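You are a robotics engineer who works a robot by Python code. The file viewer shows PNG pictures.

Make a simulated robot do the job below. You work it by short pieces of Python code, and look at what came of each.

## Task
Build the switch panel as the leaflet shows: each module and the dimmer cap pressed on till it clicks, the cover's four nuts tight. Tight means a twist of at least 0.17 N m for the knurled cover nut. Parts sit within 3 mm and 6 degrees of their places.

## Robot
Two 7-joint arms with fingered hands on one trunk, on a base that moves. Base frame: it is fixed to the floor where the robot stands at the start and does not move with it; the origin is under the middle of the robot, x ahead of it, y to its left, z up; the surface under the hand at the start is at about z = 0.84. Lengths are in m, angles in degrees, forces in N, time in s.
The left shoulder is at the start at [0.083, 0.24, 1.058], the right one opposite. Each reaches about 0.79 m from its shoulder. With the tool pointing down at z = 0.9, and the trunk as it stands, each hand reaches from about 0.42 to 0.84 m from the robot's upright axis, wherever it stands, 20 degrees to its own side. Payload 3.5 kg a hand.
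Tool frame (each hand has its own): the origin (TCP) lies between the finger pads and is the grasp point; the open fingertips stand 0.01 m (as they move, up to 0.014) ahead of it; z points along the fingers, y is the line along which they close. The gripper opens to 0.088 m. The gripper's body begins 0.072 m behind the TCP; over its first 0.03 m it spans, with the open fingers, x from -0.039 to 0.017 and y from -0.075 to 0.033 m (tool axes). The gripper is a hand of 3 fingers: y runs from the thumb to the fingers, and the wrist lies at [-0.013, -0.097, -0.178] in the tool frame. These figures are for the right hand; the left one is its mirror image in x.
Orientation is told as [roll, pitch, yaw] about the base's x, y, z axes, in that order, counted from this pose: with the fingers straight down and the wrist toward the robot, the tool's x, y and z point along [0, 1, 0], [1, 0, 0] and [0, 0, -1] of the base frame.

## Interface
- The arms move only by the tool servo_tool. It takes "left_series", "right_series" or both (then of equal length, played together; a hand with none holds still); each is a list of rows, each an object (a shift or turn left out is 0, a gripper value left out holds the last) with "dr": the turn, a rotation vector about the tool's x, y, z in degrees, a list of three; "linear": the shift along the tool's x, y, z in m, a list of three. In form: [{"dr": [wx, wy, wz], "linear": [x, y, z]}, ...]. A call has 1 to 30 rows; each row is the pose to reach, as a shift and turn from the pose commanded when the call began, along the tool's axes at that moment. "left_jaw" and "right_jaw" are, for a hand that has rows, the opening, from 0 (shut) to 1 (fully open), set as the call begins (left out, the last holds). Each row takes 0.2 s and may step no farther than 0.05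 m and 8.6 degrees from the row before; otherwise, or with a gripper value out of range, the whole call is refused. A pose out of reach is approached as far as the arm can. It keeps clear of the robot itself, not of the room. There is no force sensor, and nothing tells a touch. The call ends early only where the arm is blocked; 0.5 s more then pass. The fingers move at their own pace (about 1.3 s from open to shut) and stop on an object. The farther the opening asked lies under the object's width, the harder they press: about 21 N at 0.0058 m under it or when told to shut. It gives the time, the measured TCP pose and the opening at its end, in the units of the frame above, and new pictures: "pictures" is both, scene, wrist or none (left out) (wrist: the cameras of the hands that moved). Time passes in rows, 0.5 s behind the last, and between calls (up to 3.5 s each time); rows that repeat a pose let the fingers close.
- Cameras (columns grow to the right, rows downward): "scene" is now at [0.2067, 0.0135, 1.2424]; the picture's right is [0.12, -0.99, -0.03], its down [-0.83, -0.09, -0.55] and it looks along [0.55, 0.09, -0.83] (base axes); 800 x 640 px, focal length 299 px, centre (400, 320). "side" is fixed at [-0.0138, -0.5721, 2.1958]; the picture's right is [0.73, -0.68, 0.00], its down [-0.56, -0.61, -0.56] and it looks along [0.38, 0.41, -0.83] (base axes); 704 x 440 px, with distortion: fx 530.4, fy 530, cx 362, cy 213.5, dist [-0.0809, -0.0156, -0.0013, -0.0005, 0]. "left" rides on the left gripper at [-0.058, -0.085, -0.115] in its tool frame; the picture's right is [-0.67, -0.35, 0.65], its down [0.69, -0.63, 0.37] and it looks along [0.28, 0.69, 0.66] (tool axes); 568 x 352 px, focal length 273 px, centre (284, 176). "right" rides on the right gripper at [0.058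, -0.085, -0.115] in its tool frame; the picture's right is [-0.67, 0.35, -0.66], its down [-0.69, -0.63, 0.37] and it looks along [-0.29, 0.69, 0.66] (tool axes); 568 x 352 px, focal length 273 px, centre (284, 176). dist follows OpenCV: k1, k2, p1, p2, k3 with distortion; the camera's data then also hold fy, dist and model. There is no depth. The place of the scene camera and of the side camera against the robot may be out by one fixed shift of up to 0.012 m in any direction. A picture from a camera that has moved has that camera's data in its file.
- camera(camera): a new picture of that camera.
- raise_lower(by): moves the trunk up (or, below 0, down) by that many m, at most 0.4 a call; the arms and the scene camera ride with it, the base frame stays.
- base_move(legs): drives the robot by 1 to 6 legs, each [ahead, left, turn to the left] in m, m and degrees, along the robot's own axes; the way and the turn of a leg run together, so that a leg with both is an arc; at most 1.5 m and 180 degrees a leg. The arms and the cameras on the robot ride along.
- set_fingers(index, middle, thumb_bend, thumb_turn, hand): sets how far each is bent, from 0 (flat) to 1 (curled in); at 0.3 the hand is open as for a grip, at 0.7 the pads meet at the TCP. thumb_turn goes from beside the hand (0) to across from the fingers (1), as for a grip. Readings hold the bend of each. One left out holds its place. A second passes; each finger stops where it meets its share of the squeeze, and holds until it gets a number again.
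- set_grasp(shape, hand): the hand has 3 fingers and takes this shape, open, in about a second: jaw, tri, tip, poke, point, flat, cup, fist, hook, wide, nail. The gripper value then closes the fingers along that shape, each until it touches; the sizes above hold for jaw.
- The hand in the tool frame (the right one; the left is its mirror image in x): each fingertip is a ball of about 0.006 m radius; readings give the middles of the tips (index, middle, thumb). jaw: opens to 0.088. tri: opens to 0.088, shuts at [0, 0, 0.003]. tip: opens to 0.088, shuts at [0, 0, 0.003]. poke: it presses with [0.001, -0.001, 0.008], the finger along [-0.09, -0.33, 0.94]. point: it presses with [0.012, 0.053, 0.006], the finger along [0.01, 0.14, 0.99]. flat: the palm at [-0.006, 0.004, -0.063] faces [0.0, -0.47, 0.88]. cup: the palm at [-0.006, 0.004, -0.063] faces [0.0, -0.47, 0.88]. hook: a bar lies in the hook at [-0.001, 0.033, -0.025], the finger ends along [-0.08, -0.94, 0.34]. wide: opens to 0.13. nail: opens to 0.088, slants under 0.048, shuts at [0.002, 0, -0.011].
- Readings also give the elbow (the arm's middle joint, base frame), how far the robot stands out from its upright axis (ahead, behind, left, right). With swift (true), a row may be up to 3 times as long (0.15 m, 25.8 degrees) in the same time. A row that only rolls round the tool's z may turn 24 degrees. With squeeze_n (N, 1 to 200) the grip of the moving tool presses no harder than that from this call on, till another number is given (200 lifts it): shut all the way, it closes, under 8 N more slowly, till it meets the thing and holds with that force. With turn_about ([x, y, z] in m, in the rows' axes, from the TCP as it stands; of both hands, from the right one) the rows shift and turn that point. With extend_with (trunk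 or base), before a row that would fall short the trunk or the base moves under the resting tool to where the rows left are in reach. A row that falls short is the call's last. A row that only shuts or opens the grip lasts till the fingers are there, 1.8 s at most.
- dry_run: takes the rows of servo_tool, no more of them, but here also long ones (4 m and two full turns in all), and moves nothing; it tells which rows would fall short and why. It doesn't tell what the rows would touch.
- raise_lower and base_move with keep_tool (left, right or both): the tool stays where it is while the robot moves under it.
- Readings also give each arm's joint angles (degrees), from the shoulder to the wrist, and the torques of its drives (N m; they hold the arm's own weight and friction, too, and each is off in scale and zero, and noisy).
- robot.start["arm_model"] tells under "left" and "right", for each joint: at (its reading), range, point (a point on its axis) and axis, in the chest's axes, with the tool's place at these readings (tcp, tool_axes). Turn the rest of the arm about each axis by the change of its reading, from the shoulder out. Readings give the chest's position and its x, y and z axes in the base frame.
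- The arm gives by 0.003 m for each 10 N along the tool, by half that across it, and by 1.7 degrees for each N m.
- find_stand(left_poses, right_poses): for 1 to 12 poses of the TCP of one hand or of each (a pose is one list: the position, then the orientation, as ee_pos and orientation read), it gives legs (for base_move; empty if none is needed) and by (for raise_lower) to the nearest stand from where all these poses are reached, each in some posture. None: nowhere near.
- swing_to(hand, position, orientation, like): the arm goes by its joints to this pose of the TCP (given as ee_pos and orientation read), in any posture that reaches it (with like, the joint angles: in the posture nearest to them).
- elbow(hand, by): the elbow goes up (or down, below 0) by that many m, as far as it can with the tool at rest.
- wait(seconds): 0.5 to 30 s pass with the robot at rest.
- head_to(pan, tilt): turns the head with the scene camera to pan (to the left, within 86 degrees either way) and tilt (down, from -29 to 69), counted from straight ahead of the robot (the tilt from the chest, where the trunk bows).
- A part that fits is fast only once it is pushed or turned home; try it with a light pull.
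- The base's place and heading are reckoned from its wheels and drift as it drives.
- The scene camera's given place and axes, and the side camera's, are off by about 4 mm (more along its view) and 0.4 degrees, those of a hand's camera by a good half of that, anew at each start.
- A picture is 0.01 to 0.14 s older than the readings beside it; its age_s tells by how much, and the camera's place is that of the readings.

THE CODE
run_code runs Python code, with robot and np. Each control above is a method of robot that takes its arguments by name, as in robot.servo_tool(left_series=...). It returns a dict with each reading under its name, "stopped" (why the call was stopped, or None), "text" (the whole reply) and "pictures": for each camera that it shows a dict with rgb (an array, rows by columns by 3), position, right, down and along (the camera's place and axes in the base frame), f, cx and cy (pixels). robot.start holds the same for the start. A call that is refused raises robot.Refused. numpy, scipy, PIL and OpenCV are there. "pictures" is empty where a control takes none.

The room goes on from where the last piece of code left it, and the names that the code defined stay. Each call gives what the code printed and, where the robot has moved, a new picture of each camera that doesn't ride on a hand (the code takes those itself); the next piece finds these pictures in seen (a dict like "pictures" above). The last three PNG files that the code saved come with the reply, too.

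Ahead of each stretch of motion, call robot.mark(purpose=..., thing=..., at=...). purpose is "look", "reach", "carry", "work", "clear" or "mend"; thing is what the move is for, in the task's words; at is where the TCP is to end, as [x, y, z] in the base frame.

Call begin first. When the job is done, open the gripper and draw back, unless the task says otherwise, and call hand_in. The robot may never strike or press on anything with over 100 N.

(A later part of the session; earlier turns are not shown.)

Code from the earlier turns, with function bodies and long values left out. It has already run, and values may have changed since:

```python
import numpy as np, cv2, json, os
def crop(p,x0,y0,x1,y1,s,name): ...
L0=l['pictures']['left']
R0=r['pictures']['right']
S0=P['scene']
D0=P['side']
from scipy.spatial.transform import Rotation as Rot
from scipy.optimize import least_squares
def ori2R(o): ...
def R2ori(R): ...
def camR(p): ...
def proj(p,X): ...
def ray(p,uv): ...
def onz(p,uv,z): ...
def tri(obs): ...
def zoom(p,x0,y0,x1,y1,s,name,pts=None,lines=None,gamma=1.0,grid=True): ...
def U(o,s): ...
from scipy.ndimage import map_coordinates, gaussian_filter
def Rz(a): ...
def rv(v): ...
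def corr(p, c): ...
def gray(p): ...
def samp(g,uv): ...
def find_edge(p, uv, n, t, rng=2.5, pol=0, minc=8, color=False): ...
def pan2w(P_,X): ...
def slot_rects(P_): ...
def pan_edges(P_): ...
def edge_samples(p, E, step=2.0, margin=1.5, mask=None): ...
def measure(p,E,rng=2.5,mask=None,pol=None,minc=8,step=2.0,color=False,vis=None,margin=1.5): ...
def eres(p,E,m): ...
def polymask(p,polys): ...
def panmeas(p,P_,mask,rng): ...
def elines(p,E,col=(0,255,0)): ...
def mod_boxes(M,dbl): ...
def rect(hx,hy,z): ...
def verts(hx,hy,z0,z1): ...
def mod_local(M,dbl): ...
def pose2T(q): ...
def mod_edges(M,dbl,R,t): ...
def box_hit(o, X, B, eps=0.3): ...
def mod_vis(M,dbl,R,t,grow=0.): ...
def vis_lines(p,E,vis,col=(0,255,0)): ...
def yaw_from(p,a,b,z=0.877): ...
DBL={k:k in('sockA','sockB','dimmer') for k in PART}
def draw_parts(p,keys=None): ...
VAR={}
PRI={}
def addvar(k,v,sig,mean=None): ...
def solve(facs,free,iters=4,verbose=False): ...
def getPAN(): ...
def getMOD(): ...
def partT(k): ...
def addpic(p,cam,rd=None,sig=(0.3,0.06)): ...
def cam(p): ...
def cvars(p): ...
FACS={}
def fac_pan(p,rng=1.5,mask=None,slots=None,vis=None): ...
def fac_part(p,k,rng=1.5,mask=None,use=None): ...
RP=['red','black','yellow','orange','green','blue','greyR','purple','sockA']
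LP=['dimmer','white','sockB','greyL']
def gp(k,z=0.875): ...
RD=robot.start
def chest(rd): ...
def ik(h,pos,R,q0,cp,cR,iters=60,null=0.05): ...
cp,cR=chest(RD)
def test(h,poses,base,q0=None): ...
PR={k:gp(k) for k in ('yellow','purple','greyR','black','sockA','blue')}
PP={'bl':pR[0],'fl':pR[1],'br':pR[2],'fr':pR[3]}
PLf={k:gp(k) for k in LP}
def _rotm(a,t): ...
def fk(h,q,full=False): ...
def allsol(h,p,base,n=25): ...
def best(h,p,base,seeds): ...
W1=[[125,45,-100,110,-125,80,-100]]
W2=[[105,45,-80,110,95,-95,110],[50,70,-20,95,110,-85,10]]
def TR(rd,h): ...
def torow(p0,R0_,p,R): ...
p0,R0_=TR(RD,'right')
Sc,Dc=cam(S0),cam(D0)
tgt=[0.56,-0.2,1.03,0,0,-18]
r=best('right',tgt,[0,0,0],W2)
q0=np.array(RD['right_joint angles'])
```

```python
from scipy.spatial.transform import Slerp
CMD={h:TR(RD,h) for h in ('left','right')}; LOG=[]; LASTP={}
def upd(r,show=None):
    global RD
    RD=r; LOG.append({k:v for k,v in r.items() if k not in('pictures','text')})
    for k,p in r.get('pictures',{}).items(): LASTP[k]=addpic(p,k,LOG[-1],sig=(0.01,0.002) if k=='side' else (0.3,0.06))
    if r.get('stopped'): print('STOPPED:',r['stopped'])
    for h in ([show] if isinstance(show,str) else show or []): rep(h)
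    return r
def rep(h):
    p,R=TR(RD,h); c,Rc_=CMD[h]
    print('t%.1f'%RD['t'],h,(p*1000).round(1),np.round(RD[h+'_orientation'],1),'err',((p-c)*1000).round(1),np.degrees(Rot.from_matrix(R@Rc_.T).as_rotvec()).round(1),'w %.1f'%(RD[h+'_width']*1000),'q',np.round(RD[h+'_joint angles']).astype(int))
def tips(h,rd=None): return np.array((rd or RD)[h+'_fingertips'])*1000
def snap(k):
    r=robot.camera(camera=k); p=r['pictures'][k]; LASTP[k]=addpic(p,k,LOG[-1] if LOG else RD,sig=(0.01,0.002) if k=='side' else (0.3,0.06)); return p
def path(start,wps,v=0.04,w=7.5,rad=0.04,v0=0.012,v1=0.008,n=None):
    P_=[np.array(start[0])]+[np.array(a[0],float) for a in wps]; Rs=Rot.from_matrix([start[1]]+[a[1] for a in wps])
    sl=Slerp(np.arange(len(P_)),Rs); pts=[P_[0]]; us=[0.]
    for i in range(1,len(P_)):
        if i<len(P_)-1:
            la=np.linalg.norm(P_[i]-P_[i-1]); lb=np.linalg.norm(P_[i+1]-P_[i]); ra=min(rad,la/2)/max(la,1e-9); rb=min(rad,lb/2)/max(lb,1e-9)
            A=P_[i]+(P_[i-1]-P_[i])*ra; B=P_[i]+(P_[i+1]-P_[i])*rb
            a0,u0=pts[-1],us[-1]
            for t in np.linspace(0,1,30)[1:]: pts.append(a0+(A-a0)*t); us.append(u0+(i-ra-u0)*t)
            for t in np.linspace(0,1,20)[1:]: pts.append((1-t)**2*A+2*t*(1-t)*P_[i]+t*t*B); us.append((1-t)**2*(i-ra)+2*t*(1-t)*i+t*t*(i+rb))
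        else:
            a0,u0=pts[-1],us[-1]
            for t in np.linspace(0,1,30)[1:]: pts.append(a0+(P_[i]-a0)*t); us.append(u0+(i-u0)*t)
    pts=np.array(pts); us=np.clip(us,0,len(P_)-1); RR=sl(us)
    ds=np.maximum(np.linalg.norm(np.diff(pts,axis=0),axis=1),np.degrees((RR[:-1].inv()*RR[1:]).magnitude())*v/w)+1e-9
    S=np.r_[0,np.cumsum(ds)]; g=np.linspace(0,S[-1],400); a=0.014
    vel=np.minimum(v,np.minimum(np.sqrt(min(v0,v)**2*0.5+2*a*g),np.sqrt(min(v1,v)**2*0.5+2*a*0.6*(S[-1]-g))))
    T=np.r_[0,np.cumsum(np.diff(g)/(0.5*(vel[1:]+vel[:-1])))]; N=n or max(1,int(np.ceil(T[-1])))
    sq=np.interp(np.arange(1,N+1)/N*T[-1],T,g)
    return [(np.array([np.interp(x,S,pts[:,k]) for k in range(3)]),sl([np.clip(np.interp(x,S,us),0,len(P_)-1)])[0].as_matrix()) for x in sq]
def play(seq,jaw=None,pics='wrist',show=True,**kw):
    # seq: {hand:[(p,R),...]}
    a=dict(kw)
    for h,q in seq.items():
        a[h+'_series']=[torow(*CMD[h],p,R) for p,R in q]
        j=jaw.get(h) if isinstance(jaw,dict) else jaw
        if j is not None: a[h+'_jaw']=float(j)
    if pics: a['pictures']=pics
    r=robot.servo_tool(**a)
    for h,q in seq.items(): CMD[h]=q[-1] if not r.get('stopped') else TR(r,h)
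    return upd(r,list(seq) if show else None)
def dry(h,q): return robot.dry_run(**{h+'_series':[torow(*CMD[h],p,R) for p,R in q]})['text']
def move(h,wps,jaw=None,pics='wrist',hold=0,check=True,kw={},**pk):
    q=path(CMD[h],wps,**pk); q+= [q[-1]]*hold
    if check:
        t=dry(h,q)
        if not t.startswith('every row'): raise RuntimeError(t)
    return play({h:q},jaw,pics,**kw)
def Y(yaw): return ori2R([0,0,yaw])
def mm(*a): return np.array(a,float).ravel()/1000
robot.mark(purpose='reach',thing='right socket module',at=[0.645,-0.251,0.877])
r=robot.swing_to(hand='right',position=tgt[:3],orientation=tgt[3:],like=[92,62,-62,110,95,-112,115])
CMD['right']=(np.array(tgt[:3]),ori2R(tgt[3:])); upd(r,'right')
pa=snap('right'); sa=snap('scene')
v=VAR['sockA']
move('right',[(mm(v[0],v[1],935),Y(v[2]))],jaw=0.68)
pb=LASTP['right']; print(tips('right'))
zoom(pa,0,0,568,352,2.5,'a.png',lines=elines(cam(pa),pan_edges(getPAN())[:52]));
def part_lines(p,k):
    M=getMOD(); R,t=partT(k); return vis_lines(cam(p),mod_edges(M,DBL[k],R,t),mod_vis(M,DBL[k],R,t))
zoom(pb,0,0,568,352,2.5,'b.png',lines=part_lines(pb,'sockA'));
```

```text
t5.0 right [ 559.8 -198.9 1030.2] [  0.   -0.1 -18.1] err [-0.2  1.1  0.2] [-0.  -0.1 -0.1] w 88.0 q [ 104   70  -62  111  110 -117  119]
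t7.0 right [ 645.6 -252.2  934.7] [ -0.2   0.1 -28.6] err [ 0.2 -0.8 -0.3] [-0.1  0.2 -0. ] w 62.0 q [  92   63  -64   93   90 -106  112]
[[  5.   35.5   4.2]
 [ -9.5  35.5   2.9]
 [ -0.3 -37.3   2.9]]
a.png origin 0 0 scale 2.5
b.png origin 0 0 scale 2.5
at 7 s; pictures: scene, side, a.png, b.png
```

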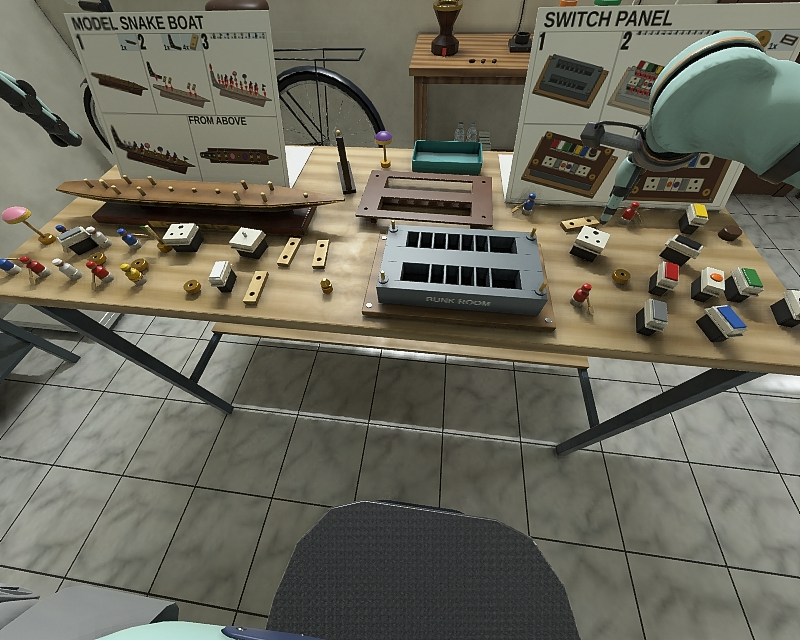

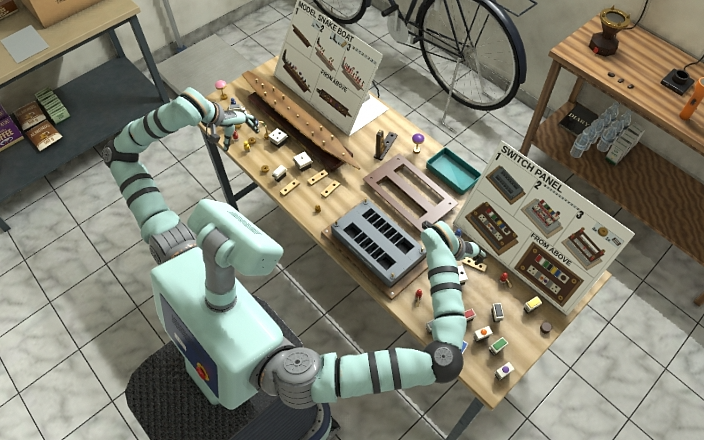

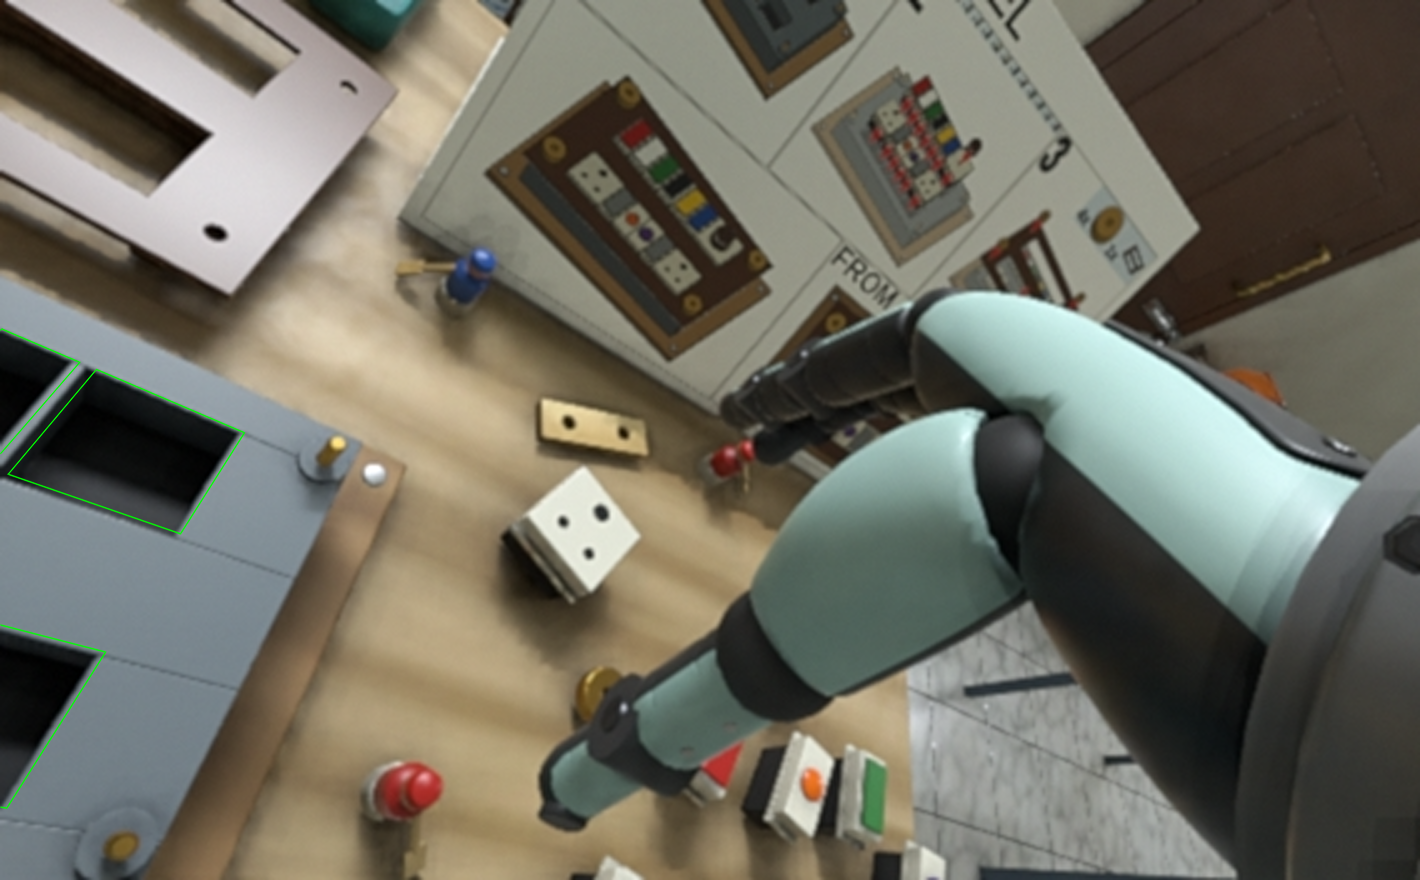

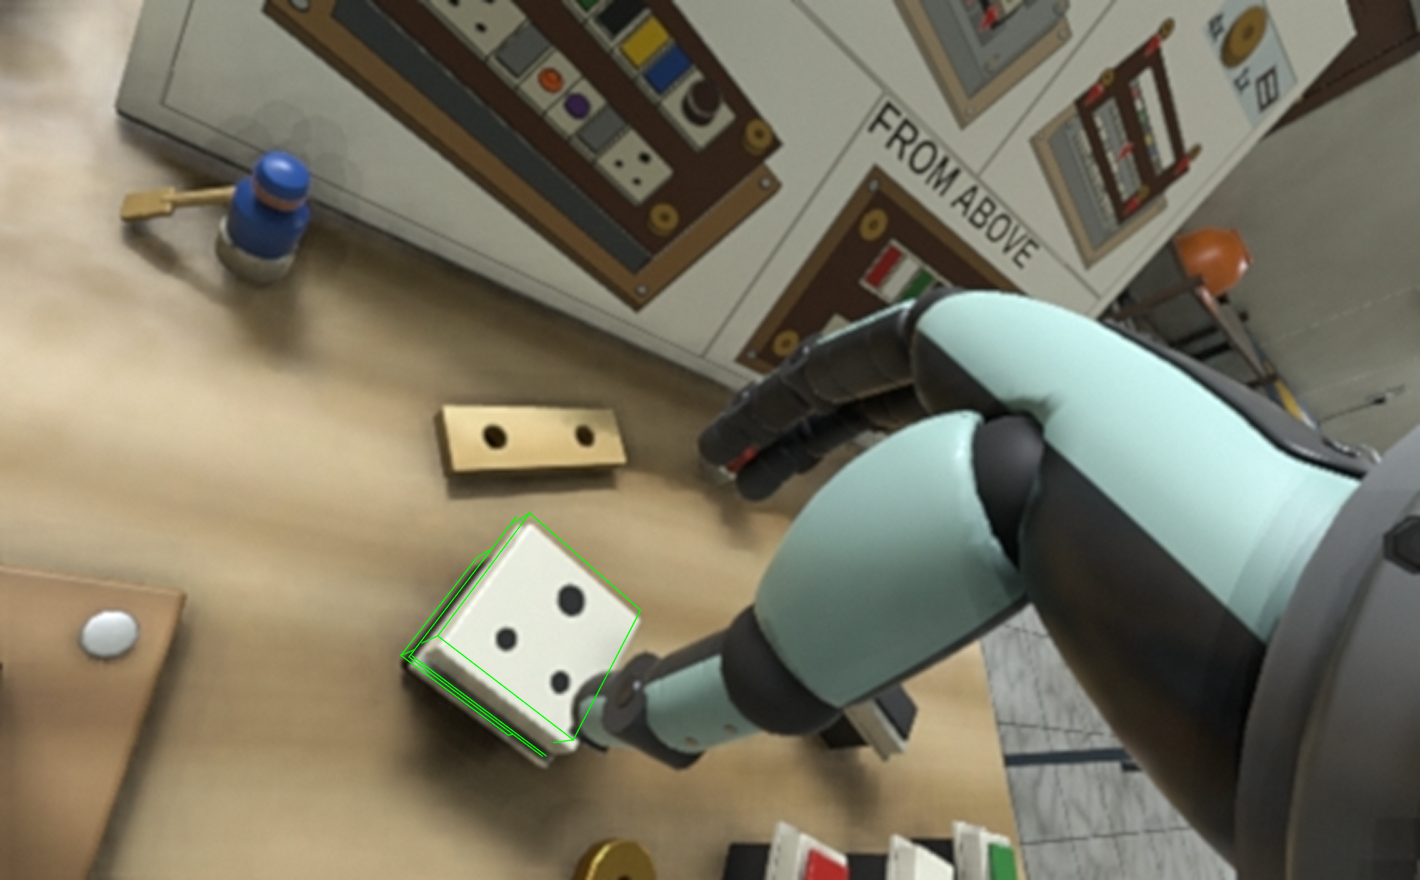

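```python
def tool2w(p,X):
    h=p['_cam']; t,R=TR(p['_rd'],h); return np.atleast_2d(X)/1000@R.T+t
def camtool(p):
    # camera in the tool frame, with the mount correction only
    q=corr(p,VAR['cal_'+p['_cam']]); t,R=TR(p['_rd'],p['_cam']); q['position']=R.T@(q['position']-t)
    for k in('right','down','along'): q[k]=R.T@q[k]
    return q
for p in (R0,pa,pb):
    t,R=TR(p['_rd'],'right'); print((R.T@(p['position']-t)*1000).round(2),(R.T@camR(p)).T.round(4).tolist())
def tip_circ(p):
    c=camtool(p); out=[]
    for X in tips(p['_cam'],p['_rd'])/1000:
        d=X-c['position']; d/=np.linalg.norm(d); a=np.cross(d,[0,0,1]); a/=np.linalg.norm(a); b=np.cross(d,a); th=np.linspace(0,2*np.pi,40)[:,None]
        out.append((proj(c,X+0.006*(np.cos(th)*a+np.sin(th)*b)),(255,255,0)))
    return out
zoom(pb,150,150,350,330,7,'a.png',lines=tip_circ(pb),gamma=0.7);
zoom(pa,190,140,350,345,6,'b.png',lines=tip_circ(pa),gamma=0.7);
zoom(L0,220,140,380,345,6,'c.png',lines=tip_circ(L0),gamma=0.7);
```

```text
[  59.8   -83.8  -114.35] [[-0.6687, 0.3497, -0.6561], [-0.6866, -0.6291, 0.3645], [-0.2852, 0.6943, 0.6607]]
[  59.09  -84.55 -114.45] [[-0.6686, 0.351, -0.6554], [-0.6871, -0.6289, 0.364], [-0.2844, 0.6937, 0.6617]]
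[  60.68  -86.   -113.16] [[-0.6708, 0.3483, -0.6548], [-0.6844, -0.6308, 0.3656], [-0.2857, 0.6934, 0.6616]]
a.png origin 150 150 scale 7
b.png origin 190 140 scale 6
c.png origin 220 140 scale 6
at 7 s; pictures: a.png, b.png, c.png
```

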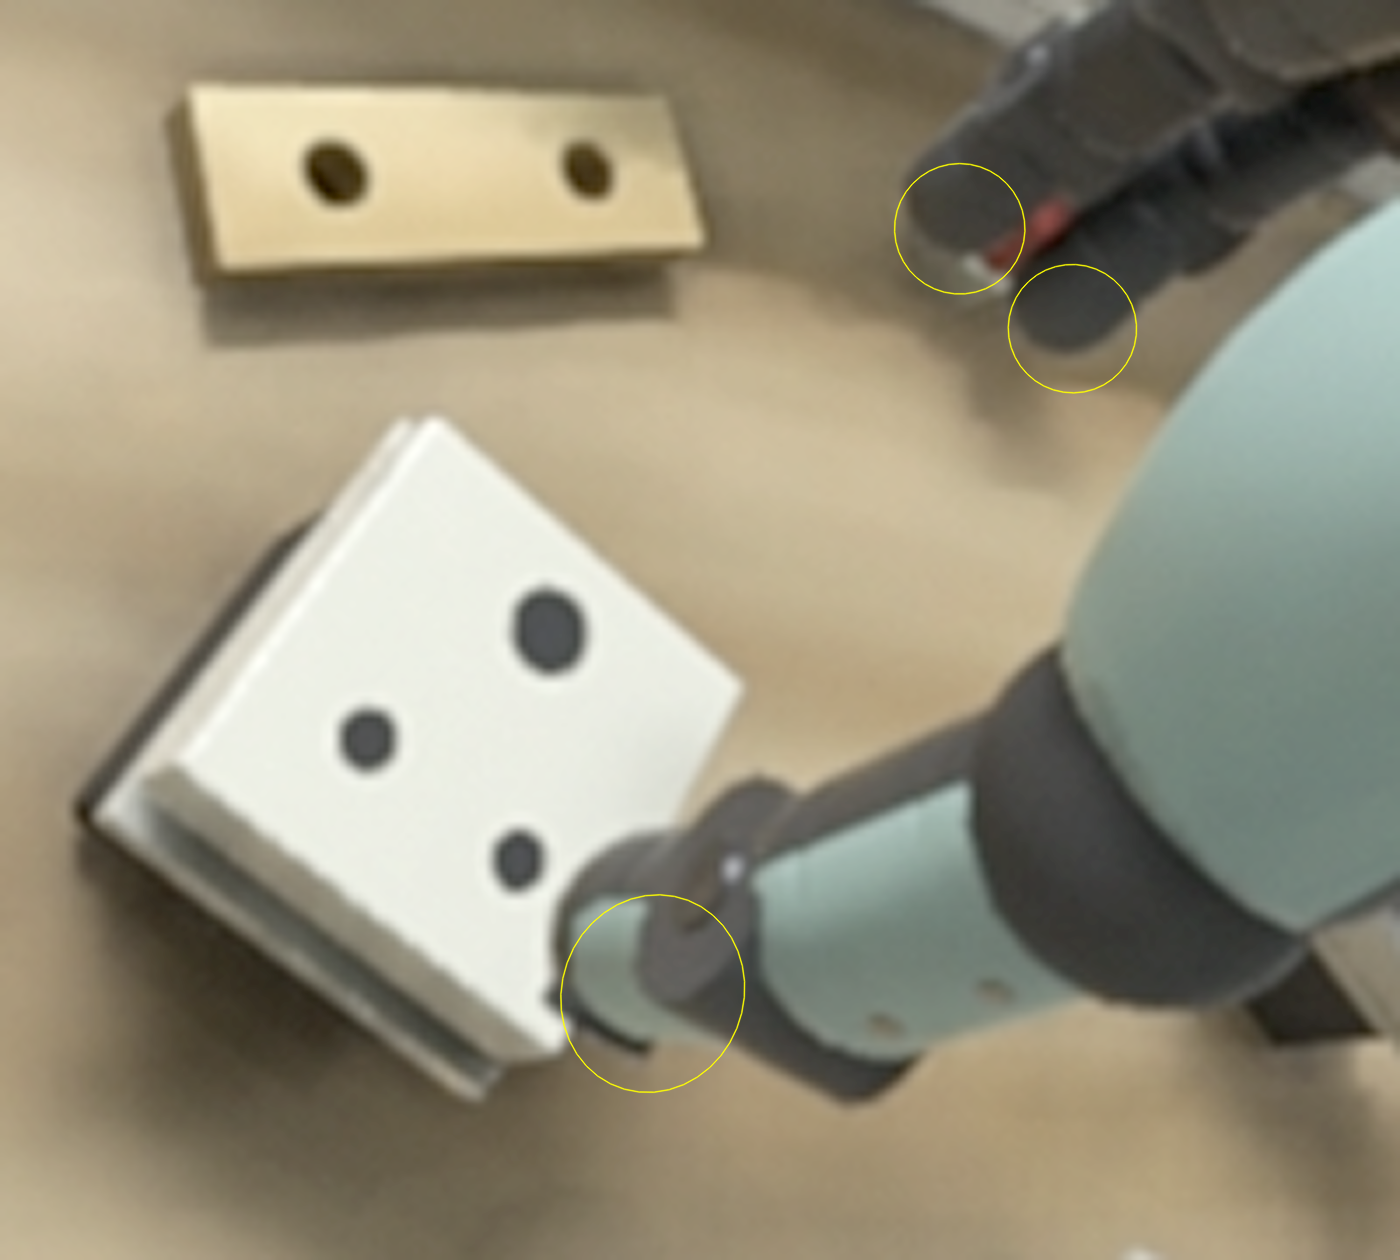

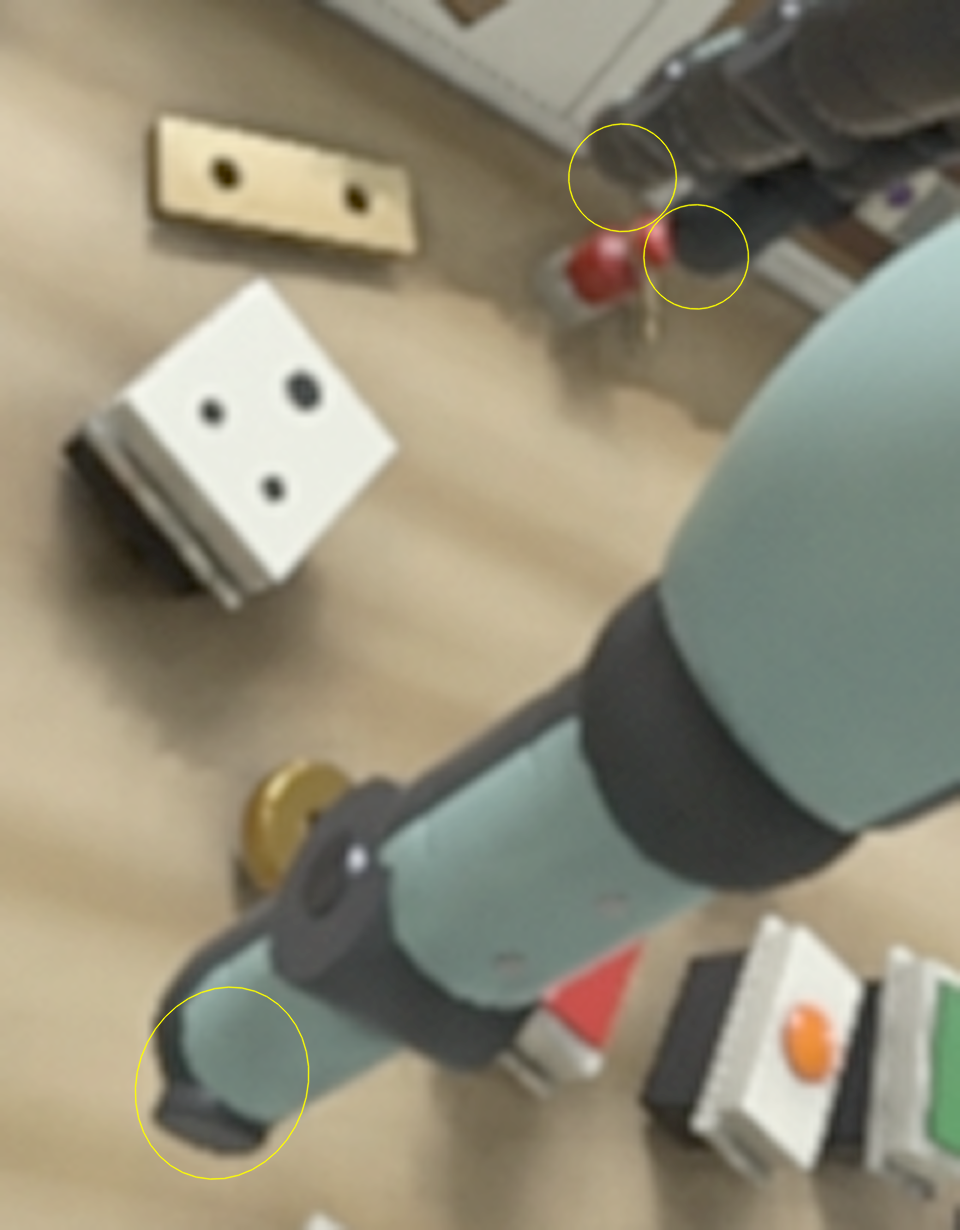

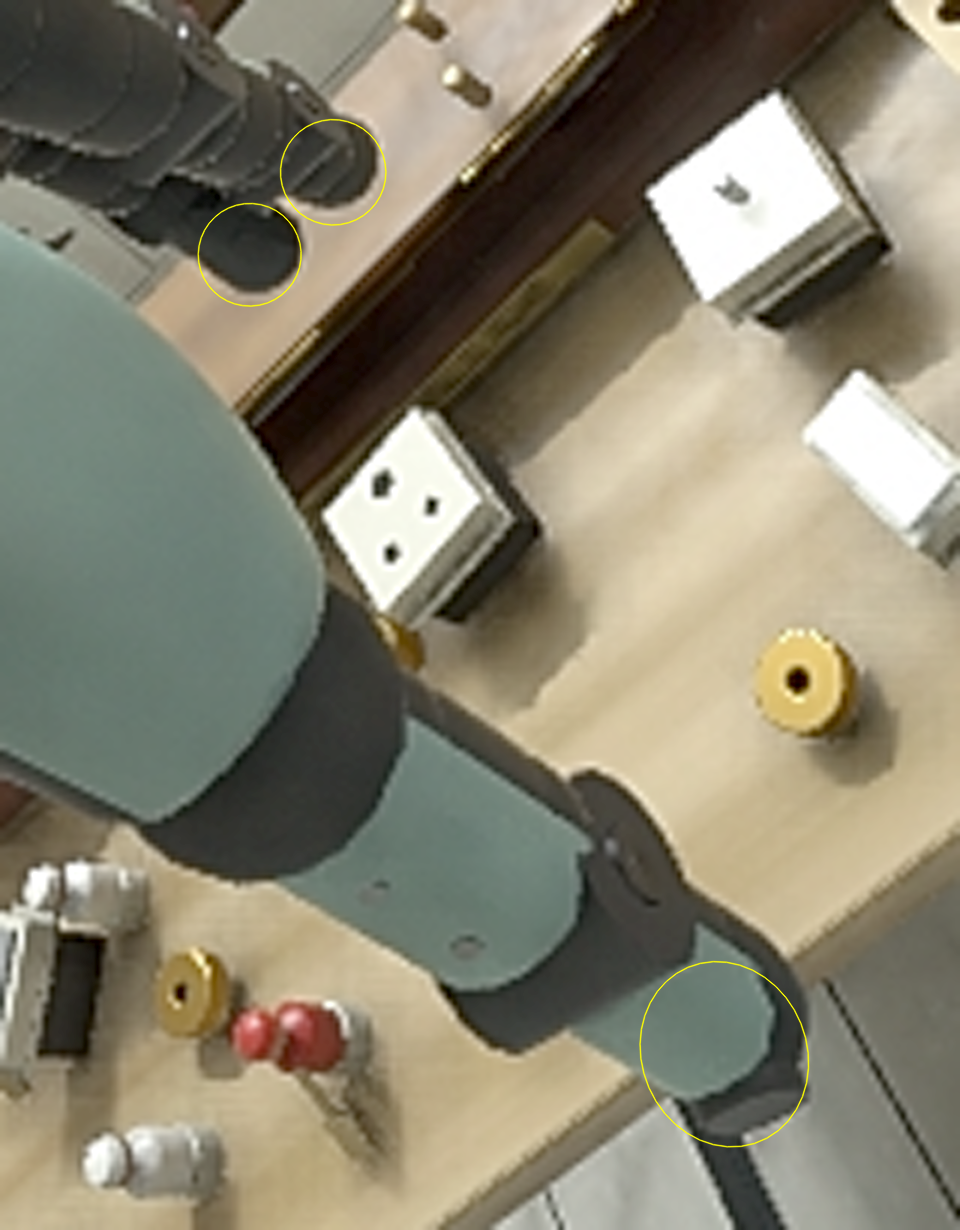

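```python
for p,(t,R) in ((pa,(np.array(tgt[:3]),ori2R(tgt[3:]))),(pb,CMD['right'])):
    print((R.T@(p['position']-t)*1000).round(2),(R.T@camR(p)).T.round(4).tolist())
for p in (L0,):
    t,R=TR(p['_rd'],'left'); print((R.T@(p['position']-t)*1000).round(2),(R.T@camR(p)).T.round(4).tolist())
print(S0['position'],sa['position'],seen['scene']['position'],S0['along'],sa['along'],seen['scene']['along'])
for l in (robot.start,LOG[0],LOG[1]): print(l['chest position'],l['chest axes'],l['robot x, y, heading'],l['left_ee_pos'])
pc=snap('right'); print(pc['position'],pb['position'],pc['along'],pb['along'])
def handmask(p,grow=0):
    h=p['_cam']; c=camtool(p); T=tips(h,p['_rd'])/1000; m=np.zeros((352,568),np.uint8); fx=(lambda q:[(x,y) for x,y in q]) if h=='right' else (lambda q:[(568-x,y) for x,y in q])
    cv2.fillPoly(m,[np.array(fx([(568,160),(520,175),(440,122),(385,110),(360,118),(358,165),(335,178),(300,225),(286,248),(284,275),(300,298),(335,292),(412,246),(495,345),(568,352)]),np.int32)],1)
    uv=proj(c,T); I=lambda u:(int(round(u[0])),int(round(u[1])))
    for k,b in ((0,(365,135)),(1,(365,165))):
        b=fx([b])[0]; cv2.line(m,I(uv[k]),I(b),1,22+grow); mid=(uv[k]*0.6+np.array(b)*0.4)+[0,-8]; cv2.line(m,I(uv[k]),I(mid),1,24+grow); cv2.line(m,I(mid),I(b),1,30+grow)
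    b=np.array(fx([(310,268)])[0]); cv2.line(m,I(uv[2]+[0,-3]),I(b),1,36+grow); cv2.line(m,I(uv[2]*0.7+b*0.3+[0,-4]),I(b),1,52+grow)
    return m
sb=addpic(seen['scene'],'scene',LOG[-1]); db=addpic(seen['side'],'side',LOG[-1],sig=(0.01,0.002))
hm=handmask(pb); ha=handmask(pa)
for rng in (4,2,1.2,1.0):
    fac_pan(pa,min(rng,2),ha); fac_part(pb,'sockA',rng,hm,use=[12,13,14,15,8,0,1,2,3] if rng<3 else [13,14,15,8]); fac_part(pa,'sockA',min(rng,2),ha)
    for k in ('orange','green'): fac_part(pa,k,min(rng,1.5),ha,use=[12,13,14,15,0,3,8,11])
    fac_pan(sb,1.2); fac_pan(db,1.2)
    for k in RP+LP: fac_part(sb,k,1.0)
    sd=solve(list(FACS.values()),list(VAR),iters=3)
def status(keys=None):
    for k in keys or VAR: print(k,VAR[k].round(2),sd[k].round(2) if k in sd else '')
status()
for k,F in FACS.items():
    if k[0] in (pa['_id'],pb['_id']): print(k,len(F['m']['I']),np.std(F['f']()).round(2))
im=pb['rgb'].copy(); im[hm>0]=(im[hm>0]*0.6+[100,0,0]).astype(np.uint8)
zoom(im,140,140,350,330,7,'a.png',lines=part_lines(pb,'sockA'),pts=FACS[(pb['_id'],'sockA')]['m']['uv'][::3]);
```

```text
[  60.23  -85.18 -114.5 ] [[-0.6692, 0.3487, -0.656], [-0.686, -0.6294, 0.3651], [-0.2856, 0.6943, 0.6605]]
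[  60.46  -85.2  -112.8 ] [[-0.6686, 0.3492, -0.6565], [-0.6854, -0.6317, 0.3621], [-0.2882, 0.6921, 0.6618]]
[ -60.   -85.  -114.7] [[-0.6702, -0.3495, 0.6547], [0.6857, -0.6291, 0.3661], [0.284, 0.6943, 0.6612]]
[0.2067 0.0135 1.2424] [0.2079 0.0125 1.2401] [0.2084 0.0125 1.24  ] [ 0.5467  0.0917 -0.8323] [ 0.5445  0.0924 -0.8336] [ 0.5442  0.0924 -0.8338]
[0.0468, 0.0018, 1.0675] [[0.9696, -0.0004, -0.2448], [0.0, 1.0, -0.0015], [0.2448, 0.0014, 0.9696]] [0.0015, -0.0018, -0.1] [0.3982, 0.3681, 1.1138]
[0.0463, 0.0001, 1.0647] [[0.9689, -0.0002, -0.2474], [0.0, 1.0, -0.0006], [0.2474, 0.0006, 0.9689]] [0.0015, -0.0018, -0.1] [0.3976, 0.3668, 1.1142]
[0.0467, 0.0001, 1.0647] [[0.9688, -0.0002, -0.2477], [0.0, 1.0, -0.0006], [0.2477, 0.0006, 0.9688]] [0.0015, -0.0018, -0.1] [0.3978, 0.3668, 1.1141]
[ 0.5995 -0.1575  1.0478] [ 0.5995 -0.1575  1.0478] [ 0.4699 -0.5842 -0.6618] [ 0.4699 -0.5842 -0.6618]
cal_scene [-8.88  4.77 -3.   -0.1  -0.32 -0.15] [1.04 1.14 1.23 0.08 0.07 0.09]
cal_side [-3.76 -1.76  6.05  0.02  0.01 -0.01] [3.82 4.09 2.5  0.15 0.14 0.1 ]
cal_right [-0.26 -0.77  3.06  0.09  0.11  0.11] [1.09 1.04 1.26 0.1  0.09 0.1 ]
cal_left [-1.37  0.24 -0.95 -0.03 -0.13  0.1 ] [1.21 1.16 1.34 0.13 0.12 0.09]
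pan [556.11 -19.75 891.9    0.13] [1.18 1.03 1.42 0.1 ]
pand [37.01 38.46 23.04  3.76] [0.08 0.11 0.05 0.07]
mod [36.8  17.39 23.75 50.21  2.   42.21 22.77 36.04] [0.16 0.14 0.13 0.26 1.5  0.14 0.11 0.12]
zt [840.83] [1.48]
red [ 571.26 -347.45  -20.8 ] [1.13 1.14 0.47]
black [ 641.23 -396.68   49.78] [1.23 1.23 0.78]
yellow [ 729.14 -449.27  -13.33] [1.38 1.36 0.59]
orange [ 565.06 -409.57  -21.19] [1.13 1.19 0.41]
green [ 569.41 -460.01   -8.1 ] [1.16 1.26 0.51]
blue [ 489.74 -396.87   12.31] [1.06 1.16 0.58]
greyR [ 491.22 -304.34  -14.67] [1.04 1.08 0.44]
purple [ 528.74 -513.16  -10.86] [1.15 1.31 0.49]
sockA [ 644.7  -248.71  -28.83] [1.19 1.1  0.21]
dimmer [589.87 367.73  -7.7 ] [1.53 1.34 0.45]
white [504.53 379.87   9.11] [1.45 1.33 0.48]
sockB [592.97 503.48   7.1 ] [1.7  1.56 0.46]
greyL [565.07 710.61 -35.15] [1.94 2.   0.94]
n0 [ 0.01  0.02  0.01 -0.   -0.01 -0.  ] [0.23 0.26 0.22 0.05 0.04 0.04]
n1 [ 0. -0.  0.  0.  0. -0.] [0.01 0.01 0.01 0.   0.   0.  ]
n2 [ 0.1   0.03 -0.28  0.    0.03  0.  ] [0.28 0.28 0.29 0.05 0.05 0.05]
n3 [-0.05  0.01 -0.02 -0.   -0.01  0.01] [0.3  0.3  0.3  0.06 0.06 0.06]
n4 [-0.57 -0.06  0.47  0.   -0.08  0.02] [0.25 0.25 0.27 0.05 0.05 0.05]
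n5 [0. 0. 0. 0. 0. 0.] [0.3  0.3  0.3  0.06 0.06 0.06]
n6 [ 0.45 -0.   -0.12  0.01  0.06 -0.01] [0.26 0.27 0.28 0.06 0.06 0.06]
n7 [0. 0. 0. 0. 0. 0.] [0.3  0.3  0.3  0.06 0.06 0.06]
n8 [-0.02 -0.01 -0.01  0.    0.   -0.  ] [0.23 0.26 0.22 0.05 0.04 0.04]
n9 [-0.  0. -0. -0. -0.  0.] [0.01 0.01 0.01 0.   0.   0.  ]
(4, 'pan') 201 0.17
(6, 'sockA') 126 0.21
(4, 'sockA') 144 0.3
(4, 'orange') 71 0.15
(4, 'green') 37 0.31
a.png origin 140 140 scale 7
at 7 s; pictures: a.png
```

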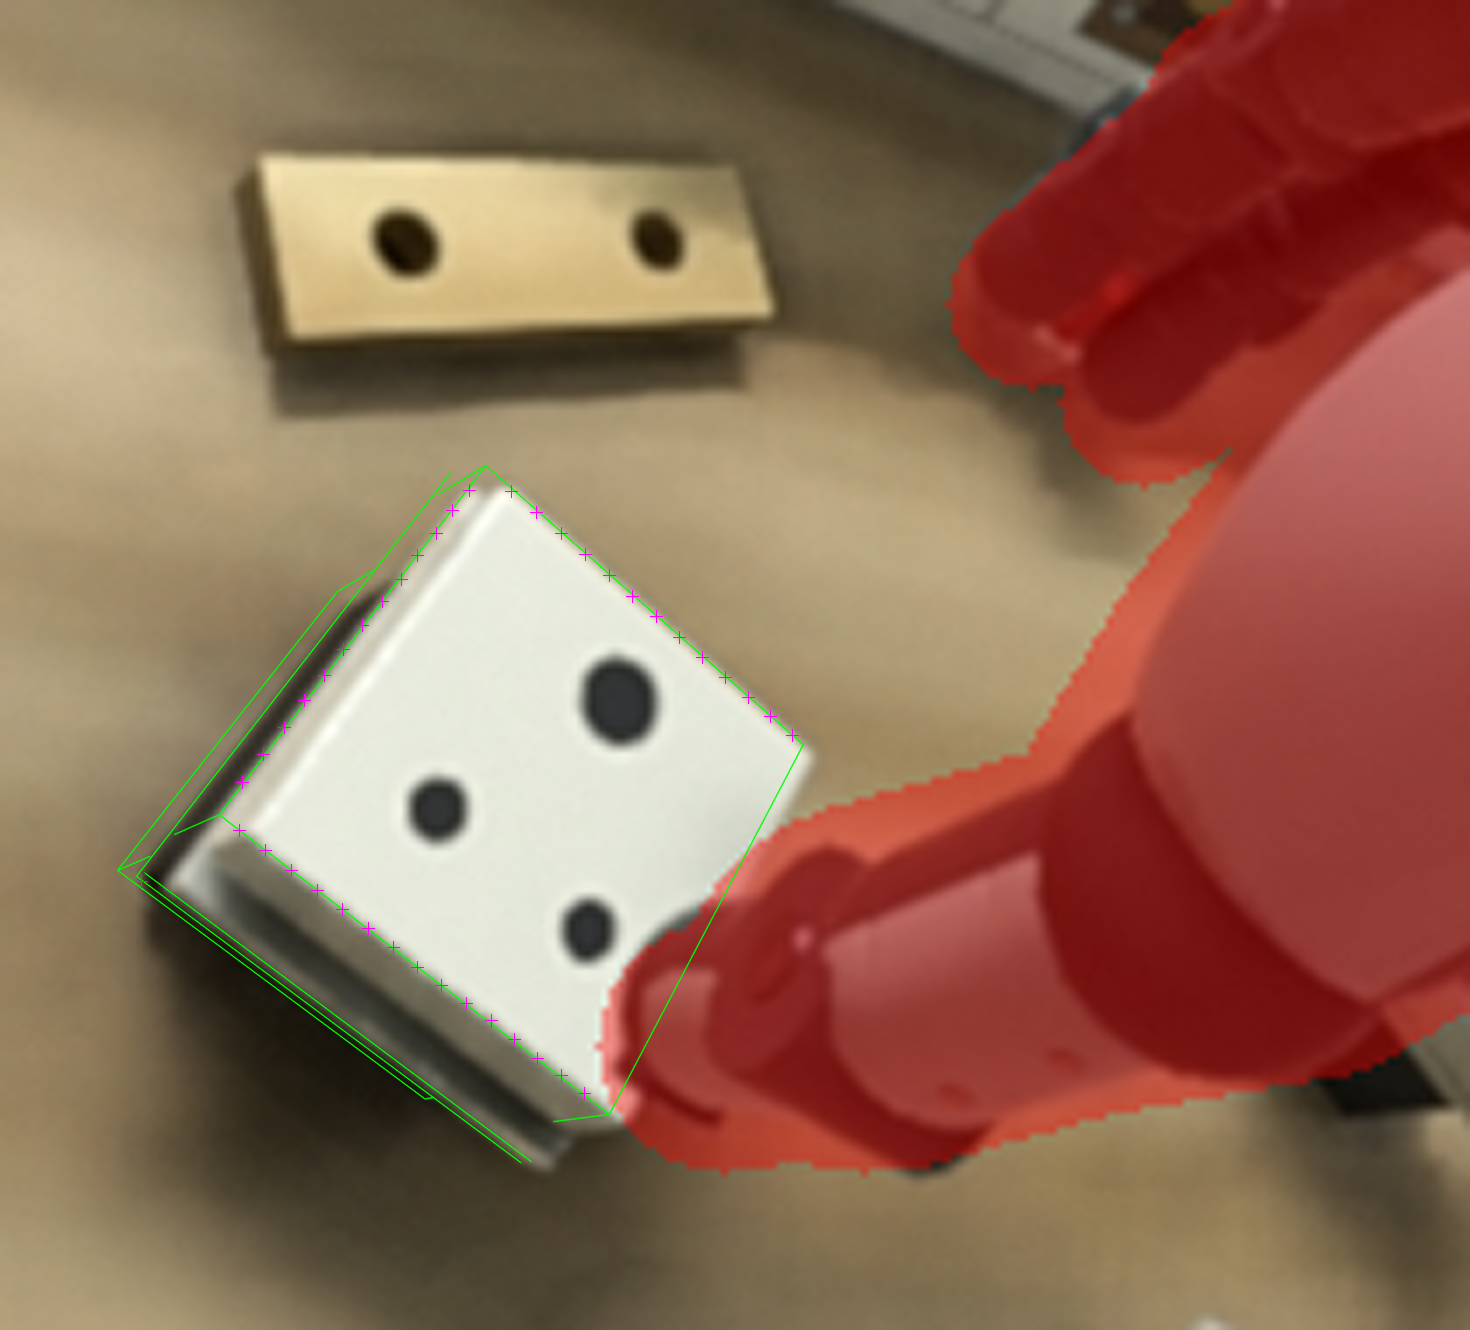

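```python
def grads(p):
    if '_gx' not in p:
        c=255*(p['_c']/255)**0.7; c=gaussian_filter(c,(0.5,0.5,0)); p['_gy'],p['_gx']=np.gradient(c,axis=(0,1))
        gx,gy=p['_gx'],p['_gy']; p['_T']=[(gx*gx).mean(2),(gx*gy).mean(2),(gy*gy).mean(2)]
    return p['_T']
def escore(p,c,X,Dv):
    uv=proj(c,X); t=proj(c,X+Dv*1e-4)-uv; t/=np.linalg.norm(t,axis=1)[:,None]; n=np.stack([t[:,1],-t[:,0]],1)
    a,b,d_=[samp(T,uv) for T in grads(p)]
    v=np.sqrt(np.maximum(a*n[:,0]**2+2*b*n[:,0]*n[:,1]+d_*n[:,1]**2,0)); return np.mean(v/(v+10))
def coarse(p,c,El,R,t,vis,mask,rad=4,step=0.5,yaws=(0,)):
    E=(El@R.T+t)/1000; I,T=edge_samples(c,E,2.0,1.0); Xl=El[I,0]*(1-T[:,None])+El[I,1]*T[:,None]; Dl=El[I,1]-El[I,0]; Dl/=np.linalg.norm(Dl,axis=1)[:,None]
    X=(Xl@R.T+t)/1000; ok=vis(X,c); uv=proj(c,X); H,W=p['_g'].shape; ok&=(uv[:,0]>4)&(uv[:,0]<W-4)&(uv[:,1]>4)&(uv[:,1]<H-4)
    if mask is not None: ok&=samp(mask.astype(float),uv)<0.01
    Xl=Xl[ok];Dl=Dl[ok]; b=(-1,)
    for yw in yaws:
        R2=Rz(yw)@R; X0=Xl@R2.T+t; D2=Dl@R2.T
        for dx in np.arange(-rad,rad+.01,step):
            for dy in np.arange(-rad,rad+.01,step):
                s=escore(p,c,(X0+[dx,dy,0])/1000,D2)
                if s>b[0]: b=(s,dx,dy,yw)
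    return b
def fac_part2(p,k,mask=None,rad=4,use=None,yaws=(-1,0,1),rng=0.9):
    # find the part in this picture alone, measure its edges there, keep them as a factor
    M=getMOD(); R,t=partT(k); c=cam(p); El=mod_local(M,DBL[k])
    s,dx,dy,yw=coarse(p,c,El,R,t,mod_vis(M,DBL[k],R,t),mask,rad,0.5,yaws)
    q=np.array([t[0]+dx,t[1]+dy,t[2],VAR[k][2]+yw]); use=use if use is not None else list(range(20))
    for r_ in (rng+0.4,rng,rng):
        R,t=pose2T(q); m=measure(c,mod_edges(M,DBL[k],R,t),r_,mask,minc=6,color=True,vis=mod_vis(M,DBL[k],R,t),step=1.5,margin=1.5)
        ok=np.isin(m['I'],use); m={a:v[ok] for a,v in m.items()}; z0=partT(k)[1][2]
        o=least_squares(lambda v: np.r_[eres(c,mod_edges(M,DBL[k],*pose2T(v)),m),(v[2]-z0)*0.5],q,loss='cauchy',f_scale=0.4); q=o.x
    F=dict(vars=cvars(p)+[k,'mod','zt'],f=lambda: eres(cam(p),mod_edges(getMOD(),DBL[k],*partT(k)),m),sig=0.9,m=m,p=p); FACS[(p['_id'],k)]=F
    print(k,'score %.2f'%s,'alone',q.round(2),'was',VAR[k].round(2),'n',len(m['I']),'rms %.2f'%np.std(o.fun)); return q
for p in (R0,pa,pb,L0): PRI['n%d'%p['_id']]=(np.zeros(6),np.array([.5,.5,.5,.1,.1,.1]))
for it in range(2):
    fac_part2(pb,'sockA',hm); fac_part2(pa,'sockA',ha)
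    sd=solve(list(FACS.values()),list(VAR),iters=5)
status([k for k in VAR if k not in LP+RP[:-1]])
zoom(pb,140,140,350,330,7,'a.png',lines=part_lines(pb,'sockA')+tip_circ(pb),pts=FACS[(pb['_id'],'sockA')]['m']['uv'][::3]);
zoom(pa,180,170,280,260,12,'b.png',lines=part_lines(pa,'sockA'));
```

```text
sockA score 0.71 alone [ 643.9  -251.41  839.56  -28.74] was [ 644.7  -248.71  -28.83] n 262 rms 0.31
sockA score 0.69 alone [ 644.51 -248.67  841.17  -28.94] was [ 644.7  -248.71  -28.83] n 149 rms 0.28
sockA score 0.71 alone [ 642.55 -250.27  840.26  -28.78] was [ 642.41 -250.    -28.78] n 261 rms 0.24
sockA score 0.69 alone [ 642.28 -249.87  841.22  -29.  ] was [ 642.41 -250.    -28.78] n 149 rms 0.29
cal_scene [-9.15  5.94 -4.26 -0.12 -0.23 -0.05] [1.14 1.21 1.29 0.08 0.08 0.1 ]
cal_side [-5.22 -2.    4.1  -0.04  0.05  0.12] [3.9  4.14 2.84 0.15 0.14 0.11]
cal_right [-0.46 -0.02  1.85 -0.05  0.16  0.11] [1.12 1.1  1.32 0.12 0.1  0.11]
cal_left [-0.99  0.45 -1.54  0.02 -0.05  0.15] [1.23 1.2  1.38 0.14 0.13 0.11]
pan [554.5  -20.7  891.83  -0.  ] [1.26 1.09 1.47 0.11]
pand [37.   38.47 23.06  3.76] [0.09 0.11 0.05 0.07]
mod [36.81 17.5  23.64 49.86  2.   42.3  22.62 36.06] [0.16 0.14 0.13 0.23 1.5  0.15 0.11 0.13]
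zt [840.95] [1.53]
sockA [ 642.38 -249.98  -28.79] [1.34 1.23 0.22]
n0 [ 0.01  0.02  0.   -0.   -0.01 -0.  ] [0.23 0.26 0.22 0.05 0.04 0.04]
n1 [ 0. -0.  0.  0.  0. -0.] [0.01 0.01 0.01 0.   0.   0.  ]
n2 [ 0.12  0.02 -0.49  0.    0.03  0.04] [0.44 0.45 0.45 0.08 0.08 0.08]
n3 [-0.11  0.05 -0.1   0.01 -0.01  0.04] [0.49 0.49 0.49 0.09 0.09 0.09]
n4 [-0.26  0.47  1.11 -0.05 -0.05  0.01] [0.4  0.4  0.39 0.08 0.08 0.08]
n5 [0. 0. 0. 0. 0. 0.] [0.3  0.3  0.3  0.06 0.06 0.06]
n6 [ 0.09 -0.49 -0.5   0.03  0.05 -0.03] [0.41 0.43 0.45 0.09 0.09 0.09]
n7 [0. 0. 0. 0. 0. 0.] [0.3  0.3  0.3  0.06 0.06 0.06]
n8 [-0.02 -0.01 -0.01  0.    0.    0.  ] [0.23 0.26 0.22 0.05 0.04 0.04]
n9 [-0.  0. -0. -0. -0.  0.] [0.01 0.01 0.01 0.   0.   0.  ]
a.png origin 140 140 scale 7
b.png origin 180 170 scale 12
at 7 s; pictures: a.png, b.png
```

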